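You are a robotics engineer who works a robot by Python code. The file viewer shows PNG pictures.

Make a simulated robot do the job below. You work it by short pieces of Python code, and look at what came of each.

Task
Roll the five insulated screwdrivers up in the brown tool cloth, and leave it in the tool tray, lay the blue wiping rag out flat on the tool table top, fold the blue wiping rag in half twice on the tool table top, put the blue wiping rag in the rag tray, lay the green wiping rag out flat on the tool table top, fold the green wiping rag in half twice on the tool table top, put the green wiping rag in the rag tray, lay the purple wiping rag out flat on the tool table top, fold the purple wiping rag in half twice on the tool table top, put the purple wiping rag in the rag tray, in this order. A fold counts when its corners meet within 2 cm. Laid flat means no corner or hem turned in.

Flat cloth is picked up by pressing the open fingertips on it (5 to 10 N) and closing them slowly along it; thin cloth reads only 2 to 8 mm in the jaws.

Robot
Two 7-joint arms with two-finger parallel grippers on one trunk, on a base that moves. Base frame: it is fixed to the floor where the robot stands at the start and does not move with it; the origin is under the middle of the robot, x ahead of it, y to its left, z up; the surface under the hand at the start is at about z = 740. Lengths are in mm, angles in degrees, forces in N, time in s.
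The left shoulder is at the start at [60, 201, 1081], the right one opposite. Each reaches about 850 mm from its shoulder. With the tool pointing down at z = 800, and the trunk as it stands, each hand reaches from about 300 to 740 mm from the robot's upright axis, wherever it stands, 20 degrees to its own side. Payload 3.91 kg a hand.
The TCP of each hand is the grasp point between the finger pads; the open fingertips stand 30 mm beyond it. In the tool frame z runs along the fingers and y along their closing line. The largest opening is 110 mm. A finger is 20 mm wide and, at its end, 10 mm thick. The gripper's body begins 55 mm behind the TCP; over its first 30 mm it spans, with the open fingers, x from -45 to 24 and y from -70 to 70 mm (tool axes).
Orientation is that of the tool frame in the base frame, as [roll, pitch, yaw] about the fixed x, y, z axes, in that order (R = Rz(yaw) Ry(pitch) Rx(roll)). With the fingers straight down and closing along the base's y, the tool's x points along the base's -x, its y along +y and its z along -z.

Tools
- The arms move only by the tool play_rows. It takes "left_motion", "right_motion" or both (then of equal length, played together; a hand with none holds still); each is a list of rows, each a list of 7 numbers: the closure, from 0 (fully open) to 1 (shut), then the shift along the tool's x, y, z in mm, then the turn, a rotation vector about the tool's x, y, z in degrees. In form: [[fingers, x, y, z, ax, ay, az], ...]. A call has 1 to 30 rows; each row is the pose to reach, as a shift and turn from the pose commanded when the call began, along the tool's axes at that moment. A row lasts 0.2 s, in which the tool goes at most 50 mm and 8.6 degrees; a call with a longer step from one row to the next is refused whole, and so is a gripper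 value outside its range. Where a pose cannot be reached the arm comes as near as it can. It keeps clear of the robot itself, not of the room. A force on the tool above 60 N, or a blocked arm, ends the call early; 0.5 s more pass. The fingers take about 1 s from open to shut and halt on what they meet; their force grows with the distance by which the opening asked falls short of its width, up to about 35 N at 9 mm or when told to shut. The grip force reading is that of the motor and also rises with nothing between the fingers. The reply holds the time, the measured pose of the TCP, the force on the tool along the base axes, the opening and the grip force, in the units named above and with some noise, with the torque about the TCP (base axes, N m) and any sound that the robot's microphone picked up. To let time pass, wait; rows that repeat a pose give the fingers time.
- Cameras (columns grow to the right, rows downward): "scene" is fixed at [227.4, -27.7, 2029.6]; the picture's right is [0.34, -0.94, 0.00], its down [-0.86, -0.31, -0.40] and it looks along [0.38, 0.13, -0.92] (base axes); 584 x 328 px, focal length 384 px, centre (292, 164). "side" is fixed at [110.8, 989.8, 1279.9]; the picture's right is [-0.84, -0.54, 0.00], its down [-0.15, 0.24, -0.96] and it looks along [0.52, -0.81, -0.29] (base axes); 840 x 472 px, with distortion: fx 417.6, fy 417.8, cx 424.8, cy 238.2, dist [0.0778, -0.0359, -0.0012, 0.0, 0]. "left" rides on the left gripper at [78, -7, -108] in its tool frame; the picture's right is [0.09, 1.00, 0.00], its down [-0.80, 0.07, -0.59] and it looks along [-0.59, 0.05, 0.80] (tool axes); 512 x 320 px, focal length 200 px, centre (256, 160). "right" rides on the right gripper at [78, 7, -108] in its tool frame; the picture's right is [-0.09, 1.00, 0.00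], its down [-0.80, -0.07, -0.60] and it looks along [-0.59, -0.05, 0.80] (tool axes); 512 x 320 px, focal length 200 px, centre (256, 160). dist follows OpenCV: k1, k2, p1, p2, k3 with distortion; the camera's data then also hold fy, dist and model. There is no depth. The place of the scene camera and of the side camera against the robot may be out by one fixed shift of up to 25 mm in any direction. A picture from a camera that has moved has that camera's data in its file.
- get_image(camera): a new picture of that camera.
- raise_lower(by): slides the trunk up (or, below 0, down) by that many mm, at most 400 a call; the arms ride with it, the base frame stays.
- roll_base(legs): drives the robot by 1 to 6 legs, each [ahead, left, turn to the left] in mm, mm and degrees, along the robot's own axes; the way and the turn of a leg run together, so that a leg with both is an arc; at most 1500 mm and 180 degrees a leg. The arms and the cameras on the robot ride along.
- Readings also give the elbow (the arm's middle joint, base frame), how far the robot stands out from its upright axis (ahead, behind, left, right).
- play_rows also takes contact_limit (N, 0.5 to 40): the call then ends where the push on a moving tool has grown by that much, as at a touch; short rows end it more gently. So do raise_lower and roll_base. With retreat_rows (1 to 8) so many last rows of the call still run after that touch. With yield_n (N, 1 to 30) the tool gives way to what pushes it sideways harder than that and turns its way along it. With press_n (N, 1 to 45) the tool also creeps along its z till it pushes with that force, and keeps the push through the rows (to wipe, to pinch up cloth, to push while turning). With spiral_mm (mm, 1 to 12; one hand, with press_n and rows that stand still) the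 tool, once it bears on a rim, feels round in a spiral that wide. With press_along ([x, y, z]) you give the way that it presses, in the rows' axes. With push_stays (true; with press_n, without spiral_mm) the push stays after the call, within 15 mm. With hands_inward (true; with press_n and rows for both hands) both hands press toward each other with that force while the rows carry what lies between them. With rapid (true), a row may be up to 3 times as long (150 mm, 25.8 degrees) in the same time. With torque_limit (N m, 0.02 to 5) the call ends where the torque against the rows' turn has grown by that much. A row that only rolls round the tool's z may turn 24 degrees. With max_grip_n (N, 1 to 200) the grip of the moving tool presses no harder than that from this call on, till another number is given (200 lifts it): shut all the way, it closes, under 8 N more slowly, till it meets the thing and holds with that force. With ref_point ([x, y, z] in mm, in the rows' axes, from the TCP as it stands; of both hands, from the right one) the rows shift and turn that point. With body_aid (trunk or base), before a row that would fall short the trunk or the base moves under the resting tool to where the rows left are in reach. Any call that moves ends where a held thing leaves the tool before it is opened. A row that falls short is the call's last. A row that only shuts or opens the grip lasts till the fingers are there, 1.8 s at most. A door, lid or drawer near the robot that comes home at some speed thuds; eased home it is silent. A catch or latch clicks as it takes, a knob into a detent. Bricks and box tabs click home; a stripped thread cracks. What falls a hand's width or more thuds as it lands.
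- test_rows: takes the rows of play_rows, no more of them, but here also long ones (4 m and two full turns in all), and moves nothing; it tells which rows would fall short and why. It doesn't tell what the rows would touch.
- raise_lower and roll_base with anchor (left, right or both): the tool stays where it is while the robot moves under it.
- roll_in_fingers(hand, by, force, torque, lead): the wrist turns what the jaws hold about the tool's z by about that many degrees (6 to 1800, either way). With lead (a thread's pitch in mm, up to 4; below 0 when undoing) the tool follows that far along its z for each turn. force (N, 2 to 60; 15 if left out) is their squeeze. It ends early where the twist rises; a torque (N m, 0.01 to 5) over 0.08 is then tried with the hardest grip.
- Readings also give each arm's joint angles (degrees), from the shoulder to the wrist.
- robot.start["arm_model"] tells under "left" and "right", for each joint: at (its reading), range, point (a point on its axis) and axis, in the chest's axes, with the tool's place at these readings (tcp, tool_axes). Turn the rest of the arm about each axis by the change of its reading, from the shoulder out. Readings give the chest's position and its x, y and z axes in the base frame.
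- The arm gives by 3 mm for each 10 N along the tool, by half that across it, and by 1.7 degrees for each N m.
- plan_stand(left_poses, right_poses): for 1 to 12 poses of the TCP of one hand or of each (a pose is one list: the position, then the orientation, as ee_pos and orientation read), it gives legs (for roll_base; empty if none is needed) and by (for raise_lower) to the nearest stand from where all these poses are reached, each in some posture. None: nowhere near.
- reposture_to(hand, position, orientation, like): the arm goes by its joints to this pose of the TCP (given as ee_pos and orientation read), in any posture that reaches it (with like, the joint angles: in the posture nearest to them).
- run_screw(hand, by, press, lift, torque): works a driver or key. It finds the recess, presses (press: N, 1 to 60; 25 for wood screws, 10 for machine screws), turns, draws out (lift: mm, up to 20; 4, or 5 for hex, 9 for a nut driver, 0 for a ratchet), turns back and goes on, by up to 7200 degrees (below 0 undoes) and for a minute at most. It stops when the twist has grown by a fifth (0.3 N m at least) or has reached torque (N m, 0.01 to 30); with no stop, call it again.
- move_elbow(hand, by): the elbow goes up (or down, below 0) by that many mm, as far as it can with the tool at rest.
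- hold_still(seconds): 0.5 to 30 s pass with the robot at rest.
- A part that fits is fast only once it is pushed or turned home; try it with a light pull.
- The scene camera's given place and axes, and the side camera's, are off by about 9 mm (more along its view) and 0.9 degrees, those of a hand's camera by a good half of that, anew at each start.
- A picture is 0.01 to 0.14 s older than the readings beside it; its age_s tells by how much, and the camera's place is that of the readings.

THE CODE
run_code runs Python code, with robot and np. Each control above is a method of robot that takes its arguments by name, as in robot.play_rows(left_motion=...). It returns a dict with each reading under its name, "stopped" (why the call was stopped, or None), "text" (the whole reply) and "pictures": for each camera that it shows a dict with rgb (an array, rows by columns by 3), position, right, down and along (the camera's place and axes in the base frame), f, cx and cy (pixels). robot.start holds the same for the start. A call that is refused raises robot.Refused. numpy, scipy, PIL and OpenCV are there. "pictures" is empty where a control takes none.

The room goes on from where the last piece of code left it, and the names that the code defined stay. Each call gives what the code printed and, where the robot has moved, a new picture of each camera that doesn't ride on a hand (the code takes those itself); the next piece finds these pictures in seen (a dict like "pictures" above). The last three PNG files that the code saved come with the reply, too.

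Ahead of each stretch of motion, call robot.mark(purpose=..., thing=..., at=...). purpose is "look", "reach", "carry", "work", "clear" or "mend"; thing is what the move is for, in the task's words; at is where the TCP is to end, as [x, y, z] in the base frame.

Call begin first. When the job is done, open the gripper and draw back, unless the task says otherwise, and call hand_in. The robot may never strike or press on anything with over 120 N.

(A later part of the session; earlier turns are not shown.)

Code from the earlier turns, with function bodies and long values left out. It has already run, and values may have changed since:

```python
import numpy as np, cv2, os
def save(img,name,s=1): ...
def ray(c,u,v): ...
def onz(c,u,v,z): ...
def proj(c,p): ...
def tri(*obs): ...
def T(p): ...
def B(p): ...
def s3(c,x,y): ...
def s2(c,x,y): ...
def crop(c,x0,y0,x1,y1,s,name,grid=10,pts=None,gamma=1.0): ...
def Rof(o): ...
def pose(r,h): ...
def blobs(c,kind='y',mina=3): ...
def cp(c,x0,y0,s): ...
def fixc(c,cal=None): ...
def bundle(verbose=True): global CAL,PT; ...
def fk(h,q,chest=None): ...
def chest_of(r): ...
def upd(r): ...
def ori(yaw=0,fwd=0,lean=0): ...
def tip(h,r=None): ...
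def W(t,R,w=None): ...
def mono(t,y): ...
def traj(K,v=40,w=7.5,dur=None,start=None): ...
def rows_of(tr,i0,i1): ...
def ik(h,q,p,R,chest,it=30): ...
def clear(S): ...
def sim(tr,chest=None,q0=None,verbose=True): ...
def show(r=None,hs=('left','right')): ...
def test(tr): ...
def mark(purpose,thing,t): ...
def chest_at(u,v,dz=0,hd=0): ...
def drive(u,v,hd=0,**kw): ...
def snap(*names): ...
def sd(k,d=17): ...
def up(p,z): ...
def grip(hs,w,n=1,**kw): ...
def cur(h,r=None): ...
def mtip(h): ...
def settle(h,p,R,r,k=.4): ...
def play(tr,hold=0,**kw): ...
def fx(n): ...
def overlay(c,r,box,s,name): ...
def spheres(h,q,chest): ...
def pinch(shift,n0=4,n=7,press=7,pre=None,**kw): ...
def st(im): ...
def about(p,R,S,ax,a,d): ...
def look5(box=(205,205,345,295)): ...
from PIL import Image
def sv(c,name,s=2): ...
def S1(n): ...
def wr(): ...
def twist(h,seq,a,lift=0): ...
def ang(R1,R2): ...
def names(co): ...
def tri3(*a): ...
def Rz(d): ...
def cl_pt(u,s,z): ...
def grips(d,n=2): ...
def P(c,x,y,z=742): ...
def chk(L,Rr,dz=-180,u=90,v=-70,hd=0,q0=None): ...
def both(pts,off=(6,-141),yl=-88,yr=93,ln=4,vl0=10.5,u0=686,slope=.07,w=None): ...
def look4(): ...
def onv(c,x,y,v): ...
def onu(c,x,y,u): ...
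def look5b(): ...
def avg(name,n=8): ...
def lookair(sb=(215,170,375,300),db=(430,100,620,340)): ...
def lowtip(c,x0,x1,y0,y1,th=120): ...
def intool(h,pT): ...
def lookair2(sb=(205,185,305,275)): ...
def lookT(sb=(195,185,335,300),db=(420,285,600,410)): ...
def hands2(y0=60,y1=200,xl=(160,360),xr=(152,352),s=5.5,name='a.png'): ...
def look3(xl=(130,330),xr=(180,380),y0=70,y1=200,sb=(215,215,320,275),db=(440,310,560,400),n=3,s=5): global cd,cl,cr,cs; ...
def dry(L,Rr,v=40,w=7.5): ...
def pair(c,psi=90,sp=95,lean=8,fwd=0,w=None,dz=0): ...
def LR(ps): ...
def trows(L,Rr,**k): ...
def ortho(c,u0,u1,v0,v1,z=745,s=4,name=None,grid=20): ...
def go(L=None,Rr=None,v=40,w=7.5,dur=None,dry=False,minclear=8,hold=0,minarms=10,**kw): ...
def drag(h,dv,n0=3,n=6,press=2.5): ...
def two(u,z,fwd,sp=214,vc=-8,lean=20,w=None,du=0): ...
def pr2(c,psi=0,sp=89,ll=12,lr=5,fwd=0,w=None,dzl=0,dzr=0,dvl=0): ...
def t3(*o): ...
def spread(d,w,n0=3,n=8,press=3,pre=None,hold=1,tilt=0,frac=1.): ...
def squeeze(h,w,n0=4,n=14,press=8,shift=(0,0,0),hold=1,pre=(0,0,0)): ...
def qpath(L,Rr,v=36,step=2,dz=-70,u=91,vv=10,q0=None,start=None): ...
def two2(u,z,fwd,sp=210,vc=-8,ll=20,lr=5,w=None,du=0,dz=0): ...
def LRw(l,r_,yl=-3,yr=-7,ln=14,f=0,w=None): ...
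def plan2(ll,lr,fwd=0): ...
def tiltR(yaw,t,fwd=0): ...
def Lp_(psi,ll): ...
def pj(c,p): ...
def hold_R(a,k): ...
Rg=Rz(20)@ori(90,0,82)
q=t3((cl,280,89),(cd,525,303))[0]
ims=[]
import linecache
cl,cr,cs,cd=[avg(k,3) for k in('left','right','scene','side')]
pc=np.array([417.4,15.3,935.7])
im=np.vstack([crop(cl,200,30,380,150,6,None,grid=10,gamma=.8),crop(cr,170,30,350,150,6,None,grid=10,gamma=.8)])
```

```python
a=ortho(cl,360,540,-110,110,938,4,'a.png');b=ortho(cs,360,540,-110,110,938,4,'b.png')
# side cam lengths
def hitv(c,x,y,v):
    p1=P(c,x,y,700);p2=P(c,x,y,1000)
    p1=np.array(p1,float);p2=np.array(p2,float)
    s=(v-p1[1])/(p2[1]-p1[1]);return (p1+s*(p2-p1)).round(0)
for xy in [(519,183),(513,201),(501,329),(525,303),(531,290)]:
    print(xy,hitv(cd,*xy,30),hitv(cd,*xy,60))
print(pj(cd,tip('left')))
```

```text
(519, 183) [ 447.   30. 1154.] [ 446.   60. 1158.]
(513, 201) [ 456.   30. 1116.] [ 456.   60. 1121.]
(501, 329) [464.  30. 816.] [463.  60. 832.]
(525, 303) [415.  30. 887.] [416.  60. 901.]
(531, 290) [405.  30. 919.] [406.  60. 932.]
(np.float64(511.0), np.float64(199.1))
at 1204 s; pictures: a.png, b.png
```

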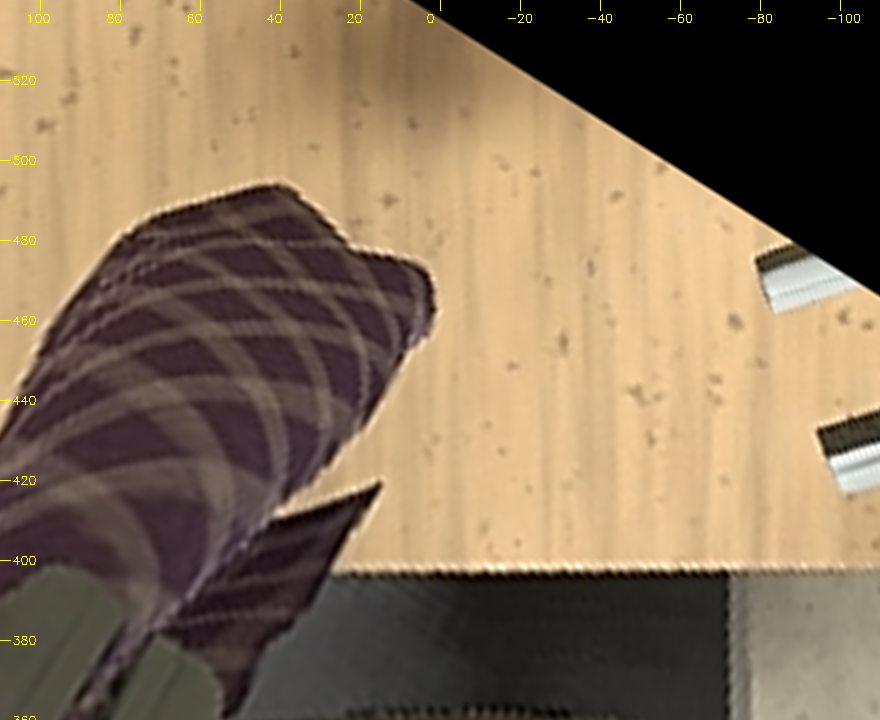

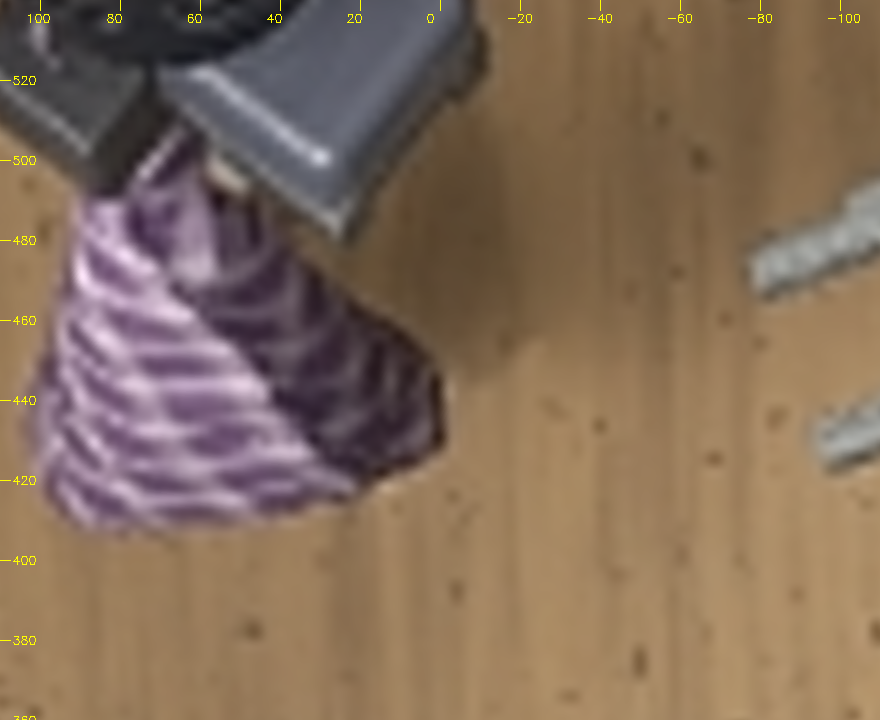

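```python
pc=np.array([417.4,15.3,935.7])
tg=pc+24*Rg[:,2]-11*Rg[:,0]+6*Rg[:,1]
print(tg)
mark('reach','purple wiping rag',tg-30*Rg[:,2])
r=go(None,[W(tg-42*Rg[:,2],Rg,26)],v=30,hold=1)
print(tip('right'))
cl,cr,cs,cd=[avg(k,2) for k in('left','right','scene','side')]
im=np.vstack([crop(cl,200,30,380,150,6,None,grid=10,gamma=.8),crop(cr,170,60,350,180,6,None,grid=10,gamma=.8)]);Image.fromarray(im).save('a.png')
b=ortho(cs,360,540,-110,110,938,4,'b.png')
print(pj(cr,pc),pj(cl,pc))
```

```text
[403.11  37.02 943.25]
[417.34  -2.66 948.49]
(np.float64(245.9), np.float64(117.9)) (np.float64(280.4), np.float64(89.4))
at 1205 s; pictures: scene, side, a.png, b.png
```

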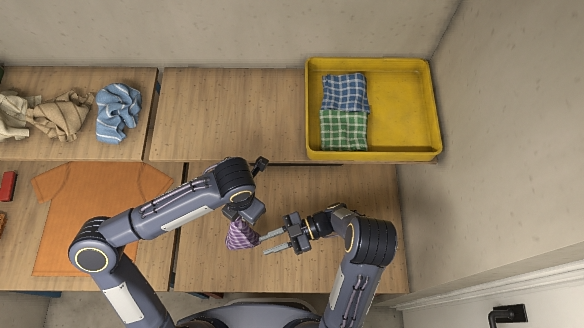

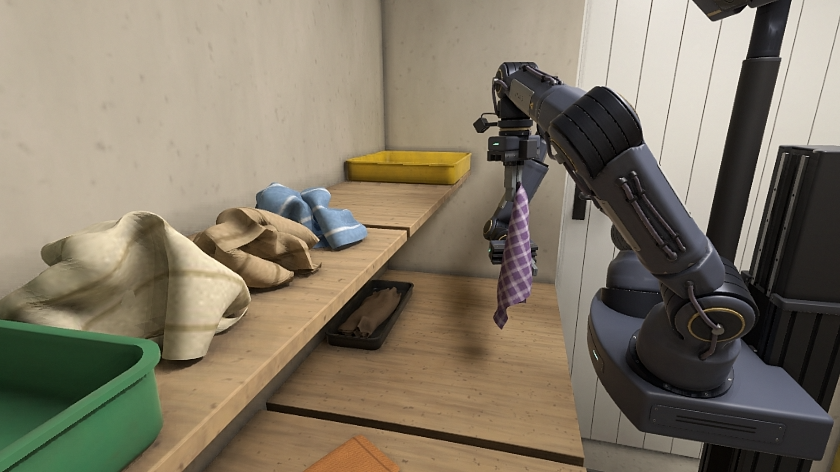

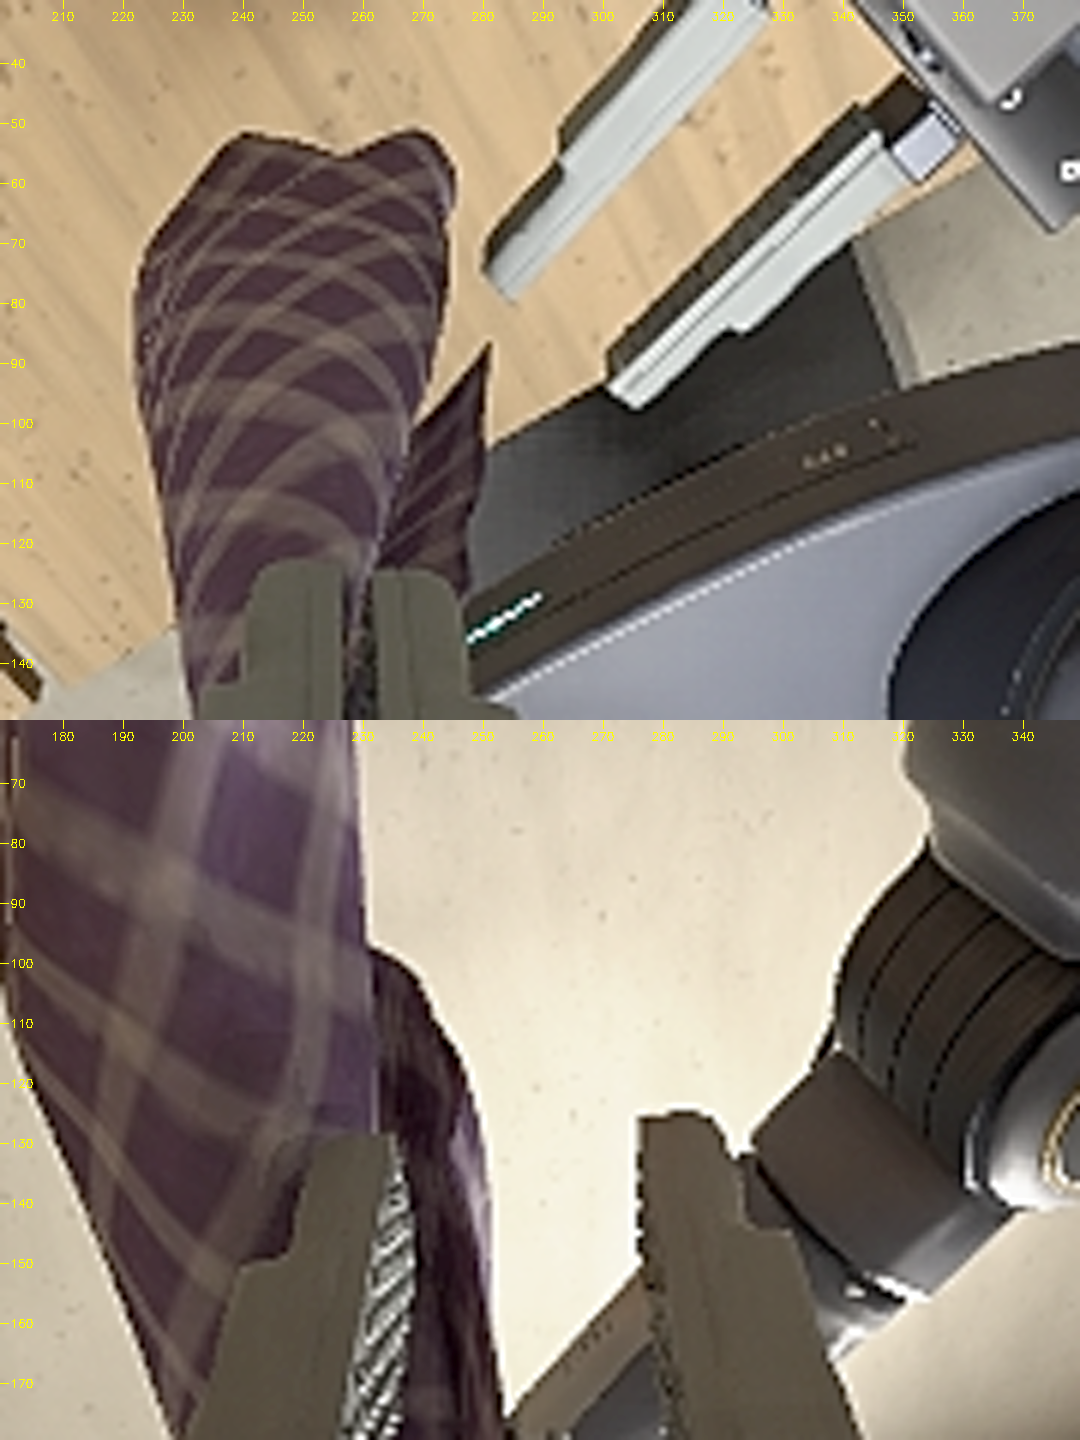

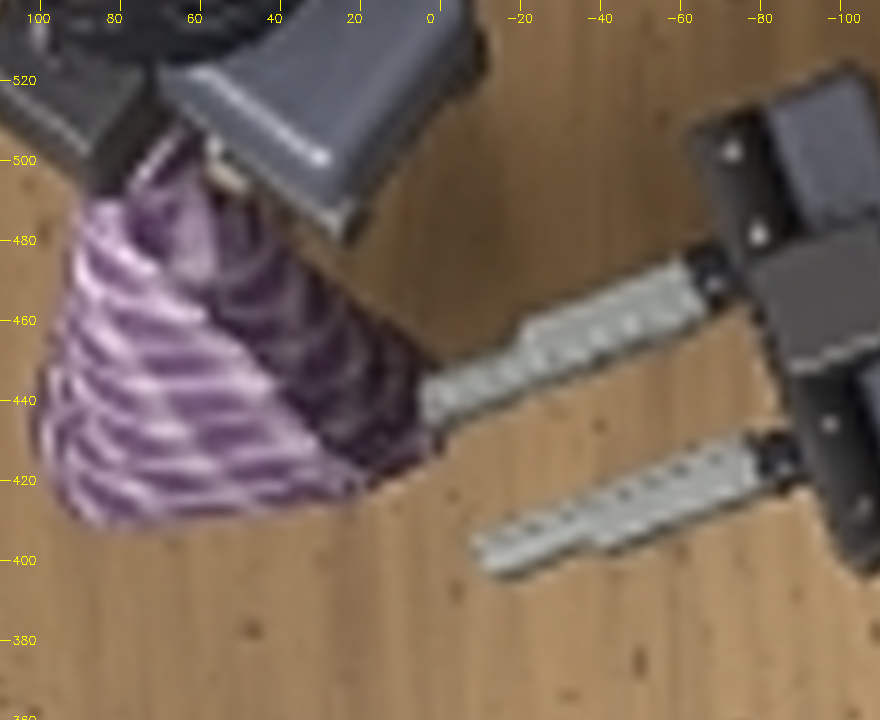

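```python
tg2=tg-2*Rg[:,2]-1.5*Rg[:,1]
r=go(None,[W(tg2,Rg,26)],v=16,hold=0)
cl,cr=snap('left','right')
im=np.vstack([crop(cl,200,30,380,150,6,None,grid=10,gamma=.8),crop(cr,170,70,350,190,6,None,grid=10,gamma=.8)]);Image.fromarray(im).save('a.png')
print(tip('right'))
```

```text
[404.7   36.42 943.67]
at 1208 s; pictures: scene, side, a.png
```

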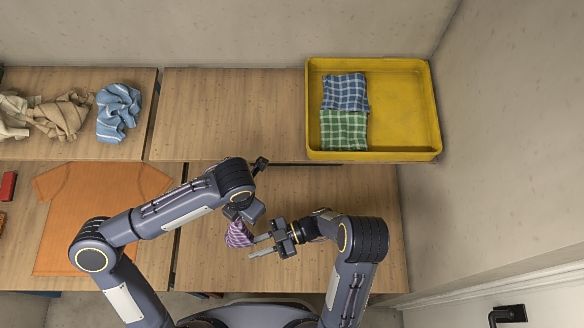

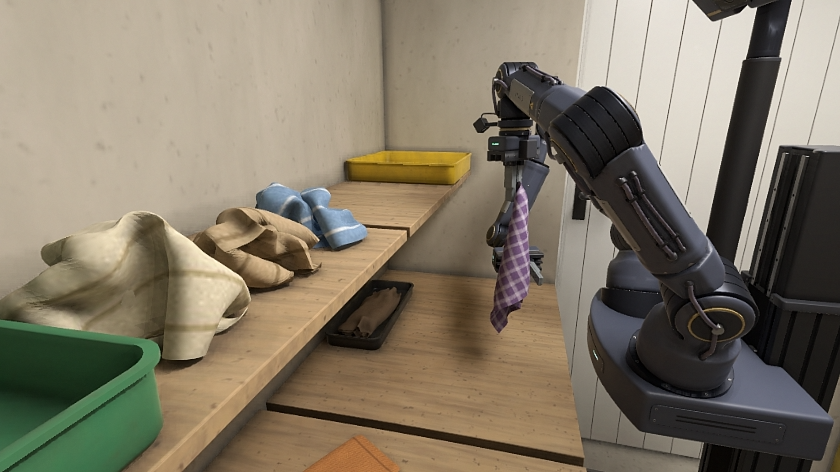

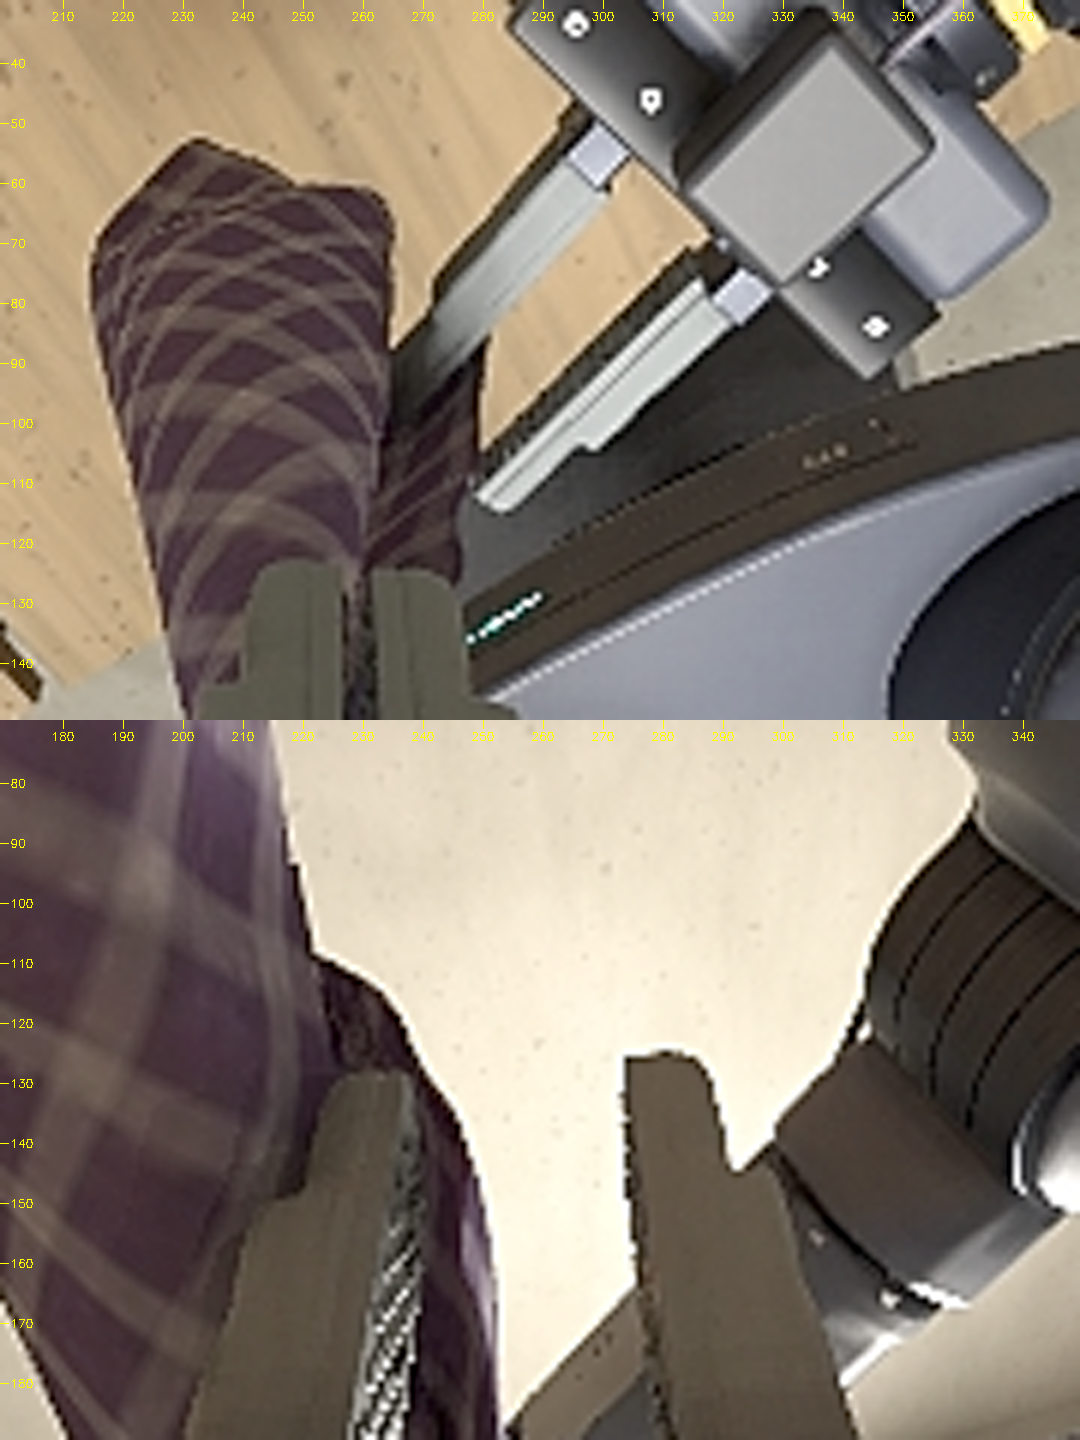

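```python
r=grips({'right':0.7},n=3)
show(r) if False else print(r['text'][-900:])
cl,cr=snap('left','right')
im=np.vstack([crop(cl,200,30,380,150,6,None,grid=10,gamma=.8),crop(cr,170,70,350,190,6,None,grid=10,gamma=.8)]);Image.fromarray(im).save('a.png')
import re
# find the code used for green's spreading
ks=sorted([k for k in linecache.cache if k.startswith('code')],key=lambda s:int(re.sub(r'\D','',s) or 0))
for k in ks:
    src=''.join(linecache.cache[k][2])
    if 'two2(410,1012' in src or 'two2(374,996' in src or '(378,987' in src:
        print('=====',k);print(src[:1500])
```

```text
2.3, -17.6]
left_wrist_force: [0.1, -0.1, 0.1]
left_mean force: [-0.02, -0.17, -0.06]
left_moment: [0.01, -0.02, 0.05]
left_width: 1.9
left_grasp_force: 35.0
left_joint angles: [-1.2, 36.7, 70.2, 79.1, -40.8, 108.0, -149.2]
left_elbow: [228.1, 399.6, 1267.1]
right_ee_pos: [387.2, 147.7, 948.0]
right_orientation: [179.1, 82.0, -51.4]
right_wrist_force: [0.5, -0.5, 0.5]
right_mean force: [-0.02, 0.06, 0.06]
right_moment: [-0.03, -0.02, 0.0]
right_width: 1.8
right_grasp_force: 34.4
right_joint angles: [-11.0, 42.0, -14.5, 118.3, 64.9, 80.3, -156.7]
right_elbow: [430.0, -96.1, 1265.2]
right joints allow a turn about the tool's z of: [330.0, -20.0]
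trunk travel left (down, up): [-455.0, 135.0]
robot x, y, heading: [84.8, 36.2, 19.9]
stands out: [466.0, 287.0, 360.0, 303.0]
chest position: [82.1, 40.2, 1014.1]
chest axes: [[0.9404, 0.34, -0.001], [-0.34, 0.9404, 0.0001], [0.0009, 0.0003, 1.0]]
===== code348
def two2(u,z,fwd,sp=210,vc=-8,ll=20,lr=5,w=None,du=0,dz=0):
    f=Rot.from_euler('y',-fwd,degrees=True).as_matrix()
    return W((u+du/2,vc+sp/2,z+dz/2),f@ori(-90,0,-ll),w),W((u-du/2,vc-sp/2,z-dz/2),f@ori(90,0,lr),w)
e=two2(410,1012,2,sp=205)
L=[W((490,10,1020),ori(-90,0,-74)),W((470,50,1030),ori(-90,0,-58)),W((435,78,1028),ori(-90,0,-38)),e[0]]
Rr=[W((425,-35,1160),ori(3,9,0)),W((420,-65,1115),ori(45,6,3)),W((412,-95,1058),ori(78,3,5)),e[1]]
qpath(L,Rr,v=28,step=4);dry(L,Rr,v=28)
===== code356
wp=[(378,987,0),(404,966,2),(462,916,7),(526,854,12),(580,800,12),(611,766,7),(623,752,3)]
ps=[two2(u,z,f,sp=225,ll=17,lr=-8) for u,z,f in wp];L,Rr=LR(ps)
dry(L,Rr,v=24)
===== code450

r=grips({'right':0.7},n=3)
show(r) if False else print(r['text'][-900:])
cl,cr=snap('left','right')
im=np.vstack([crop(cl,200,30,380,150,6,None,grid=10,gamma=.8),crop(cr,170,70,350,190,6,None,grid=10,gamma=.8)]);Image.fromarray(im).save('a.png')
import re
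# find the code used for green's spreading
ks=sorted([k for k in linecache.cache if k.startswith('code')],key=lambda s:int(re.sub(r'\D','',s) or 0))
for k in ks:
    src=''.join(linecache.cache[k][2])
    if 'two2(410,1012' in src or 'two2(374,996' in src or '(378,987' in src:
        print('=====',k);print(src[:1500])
at 1210 s; pictures: scene, side, a.png
```

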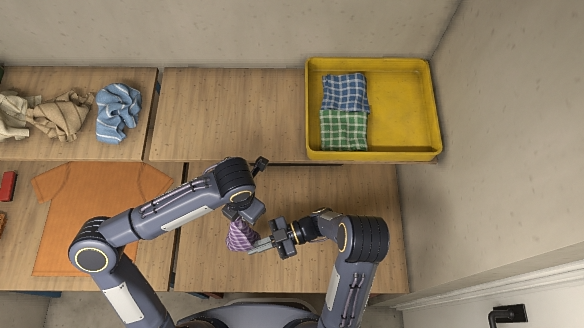

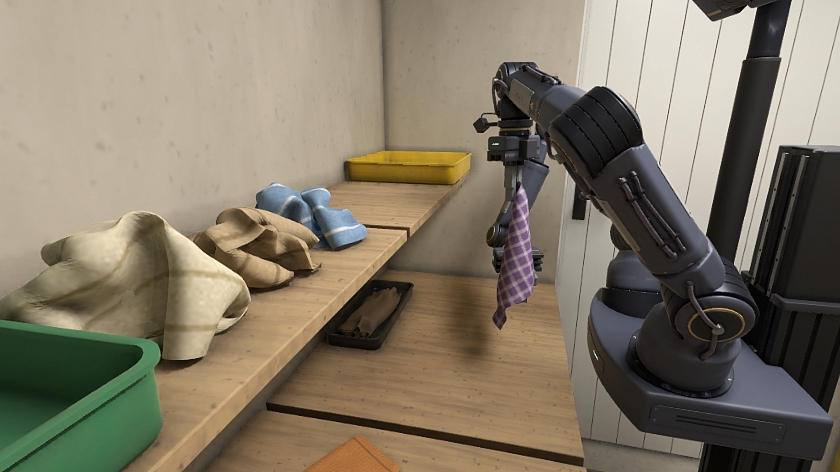

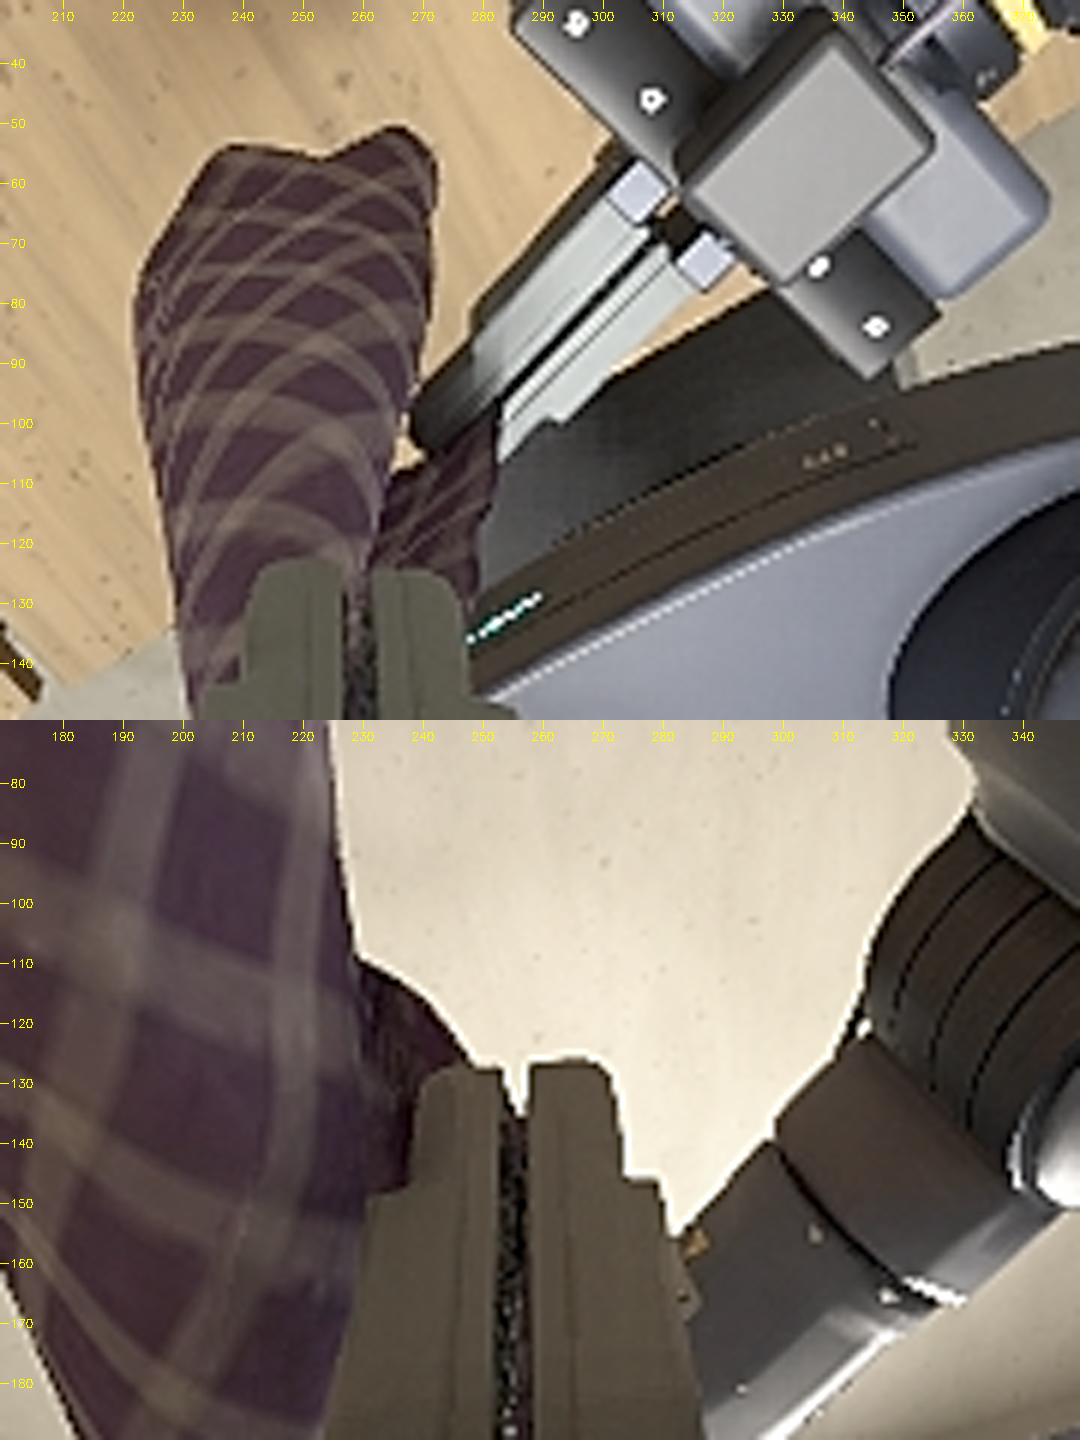

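```python
e=two2(410,1015,2,sp=200,ll=-8,lr=12)
L=[W((452,45,1102),hold_R(-125,.75)),W((440,64,1075),hold_R(-90,.65)),W((425,82,1042),hold_R(-58,.5)),e[0]]
Rr=[W((402,0,950),Rz(12)@ori(90,0,70)),W((402,-45,968),Rz(5)@ori(90,0,52)),W((406,-85,994),ori(90,0,31)),e[1]]
qpath(L,Rr,v=28,step=3);dry(L,Rr,v=28)
```

```text
l 0 [ 460.   30. 1120.] e0 [  -1   37   70   79  -41  108 -150] (130, 'cam-ytray')
l 3 [ 457.   35. 1114.] e0 [   0   34   68   81  -38  106 -138] (132, 'cam-shelf')
l 6 [ 452.   45. 1102.] e0 [   2   30   63   84  -34  101 -118] (120, 'cam-shelf')
l 9 [ 445.   56. 1087.] e0 [   4   26   60   89  -30   96 -101] (112, 'cam-shelf')
l 12 [ 437.   69. 1068.] e0 [  7  21  56  95 -25  90 -83] (113, 'cam-shelf')
l 15 [ 426.   81. 1045.] e0 [  9  15  52 102 -21  82 -67] (110, 'body-shelf')
l 18 [ 415.   89. 1022.] e0 [  2  15  48 108 -28  82 -40] (117, 'body-shelf')
l 20 [ 410.   92. 1015.] e0 [ -2  16  47 109 -31  83 -30] (121, 'body-shelf')
r 0 [405.  36. 944.] e0 [ -11   42  -14  118   65   80 -156] (115, 'fore-shelf')
r 3 [403.  24. 945.] e0 [ -12   37  -17  121   64   77 -155] (122, 'fore-shelf')
r 6 [402.   0. 950.] e0 [ -15   28  -21  125   61   71 -150] (128, 'wrist-shelf')
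r 9 [401. -27. 959.] e0 [ -20   18  -25  127   53   64 -137] (132, 'body-shelf')
r 12 [403. -55. 974.] e0 [ -28    6  -28  127   37   57 -116] (125, 'body-shelf')
r 15 [406. -82. 992.] e0 [-35  -1 -25 123  15  57 -88] (121, 'body-ytray')
r 18 [ 409. -102. 1009.] e0 [-40  -2 -19 118  -4  64 -68] (119, 'body-ytray')
r 20 [ 410. -108. 1015.] e0 [-41  -1 -17 116  -9  67 -62] (119, 'body-ytray')
 sim left rows 20 clear (110, 'body-shelf', 15) ikerr 0.3 q [ -2.  17.  46. 109. -31.  83. -30.] elbow [ 245.  319. 1319.]
 sim right rows 20 clear (115, 'fore-shelf', 0) ikerr 0.3 q [-41.  -2. -17. 116.  -9.  67. -62.] elbow [ 145. -313. 1328.]
 arms (120, 'wrist/wrist', 20)
at 1210 s; pictures: none, as the robot has not moved
```

```python
mark('work','purple wiping rag',e[0][0])
r=go(L,Rr,v=28,hold=2)
print(tip('left'),tip('right'),r['left_width'],r['right_width'],r['left_wrist_force'],r['right_wrist_force'])
cl,cr,cs,cd=lookair((200,190,360,300),(450,180,610,380))
```

```text
[ 409.13   92.54 1014.89] [ 410.33 -108.38 1014.62] 1.9 1.8 [0.9, -0.3, -0.2] [-0.3, -0.4, -1.0]
at 1218 s; pictures: scene, side, a.png, b.png, c.png
```

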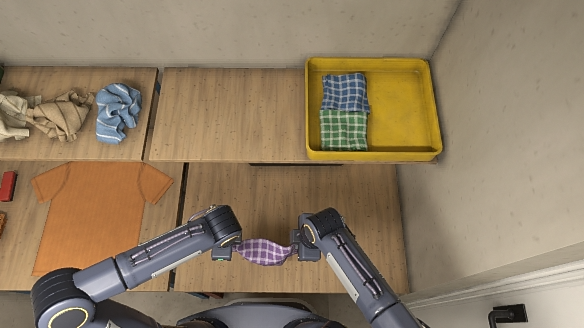

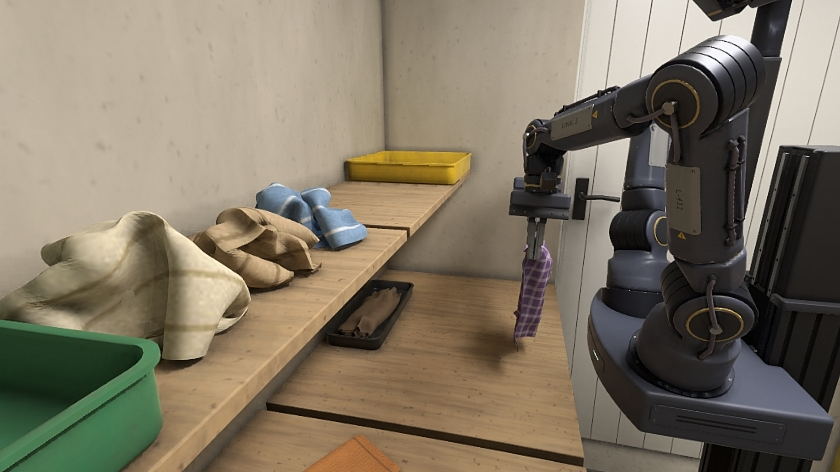

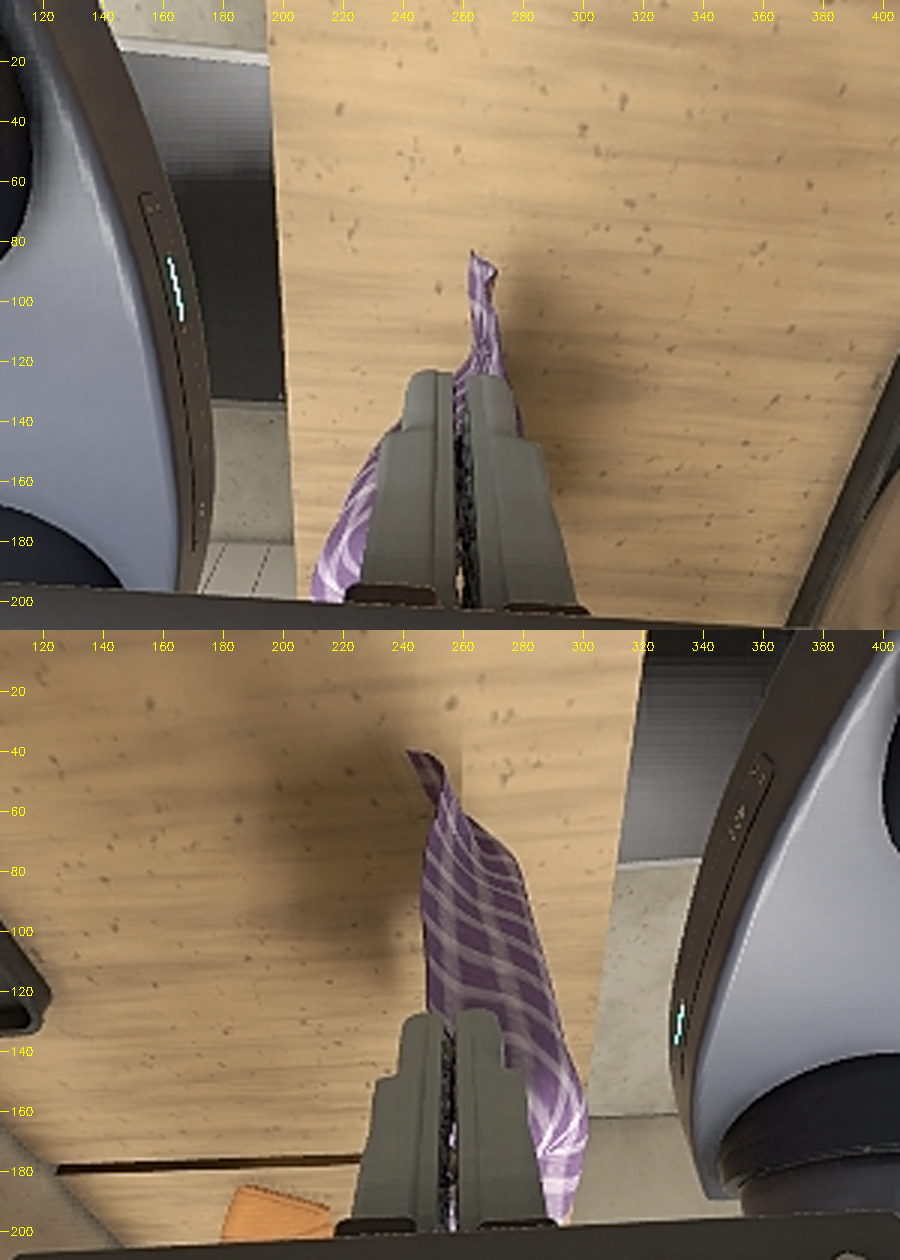

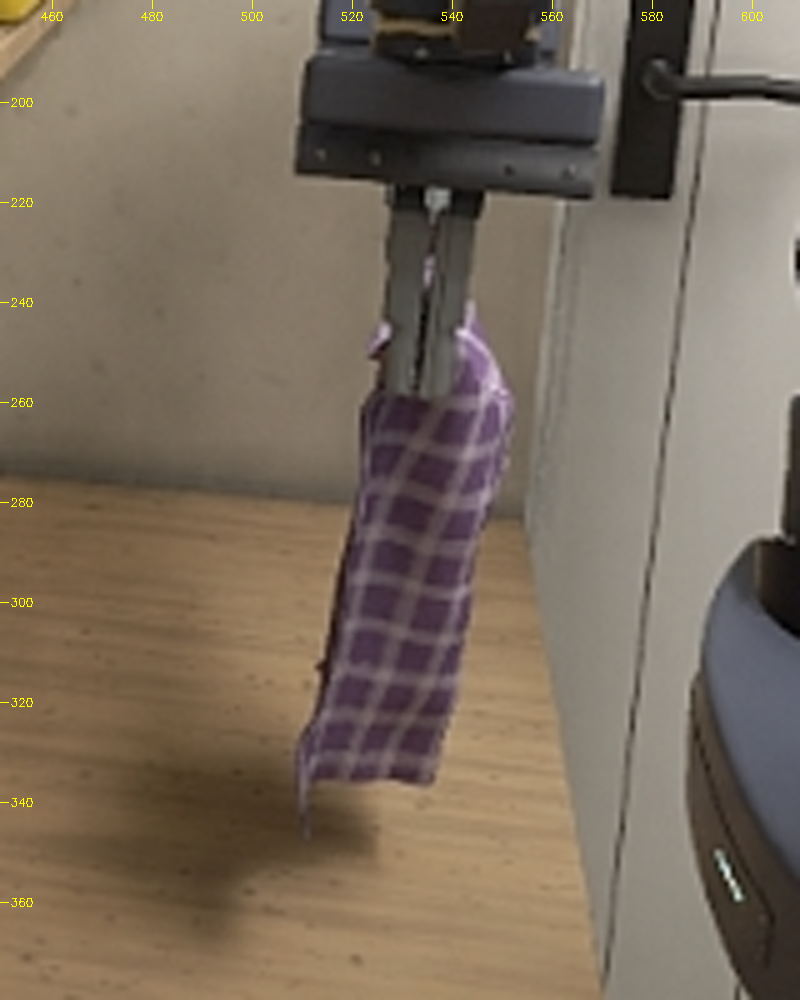

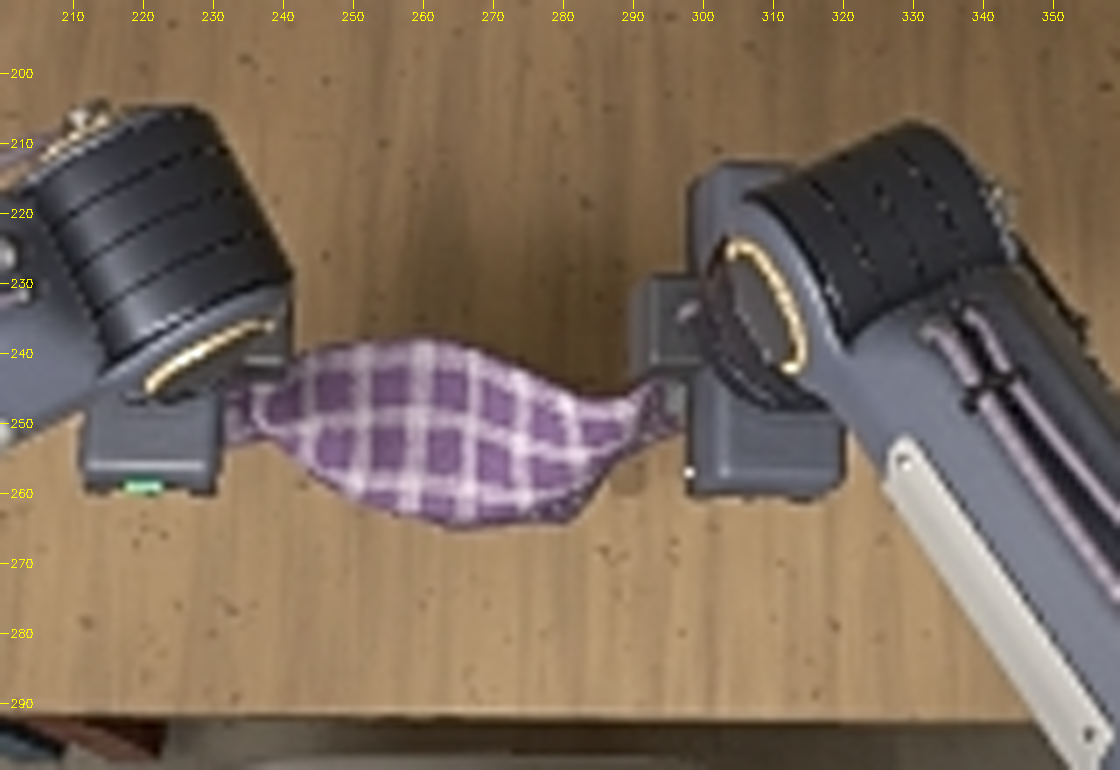

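```python
e=two2(376,998,0,sp=217,ll=-10,lr=10)
dry([e[0]],[e[1]],v=14)
r=go([e[0]],[e[1]],v=14,hold=3)
print(tip('left'),tip('right'),r['left_width'],r['right_width'],r['left_mean force'],r['right_mean force'])
cl,cr,cs,cd=lookair((200,200,360,310),(470,190,630,390))
```

```text
sim left rows 4 clear (122, 'body-shelf', 0) ikerr 0.2 q [ -4.  14.  46. 115. -29.  81. -28.] elbow [ 230.  319. 1323.]
 sim right rows 4 clear (118, 'body-ytray', 0) ikerr 0.1 q [-41.  -5. -15. 122. -11.  67. -59.] elbow [ 130. -324. 1323.]
 arms (121, 'wrist/wrist', 1)
[375.79 100.62 998.38] [ 375.73 -116.64  997.7 ] 1.9 1.8 [0.08, 0.04, -0.01] [-0.06, -0.18, -0.31]
at 1223 s; pictures: scene, side, a.png, b.png, c.png
```

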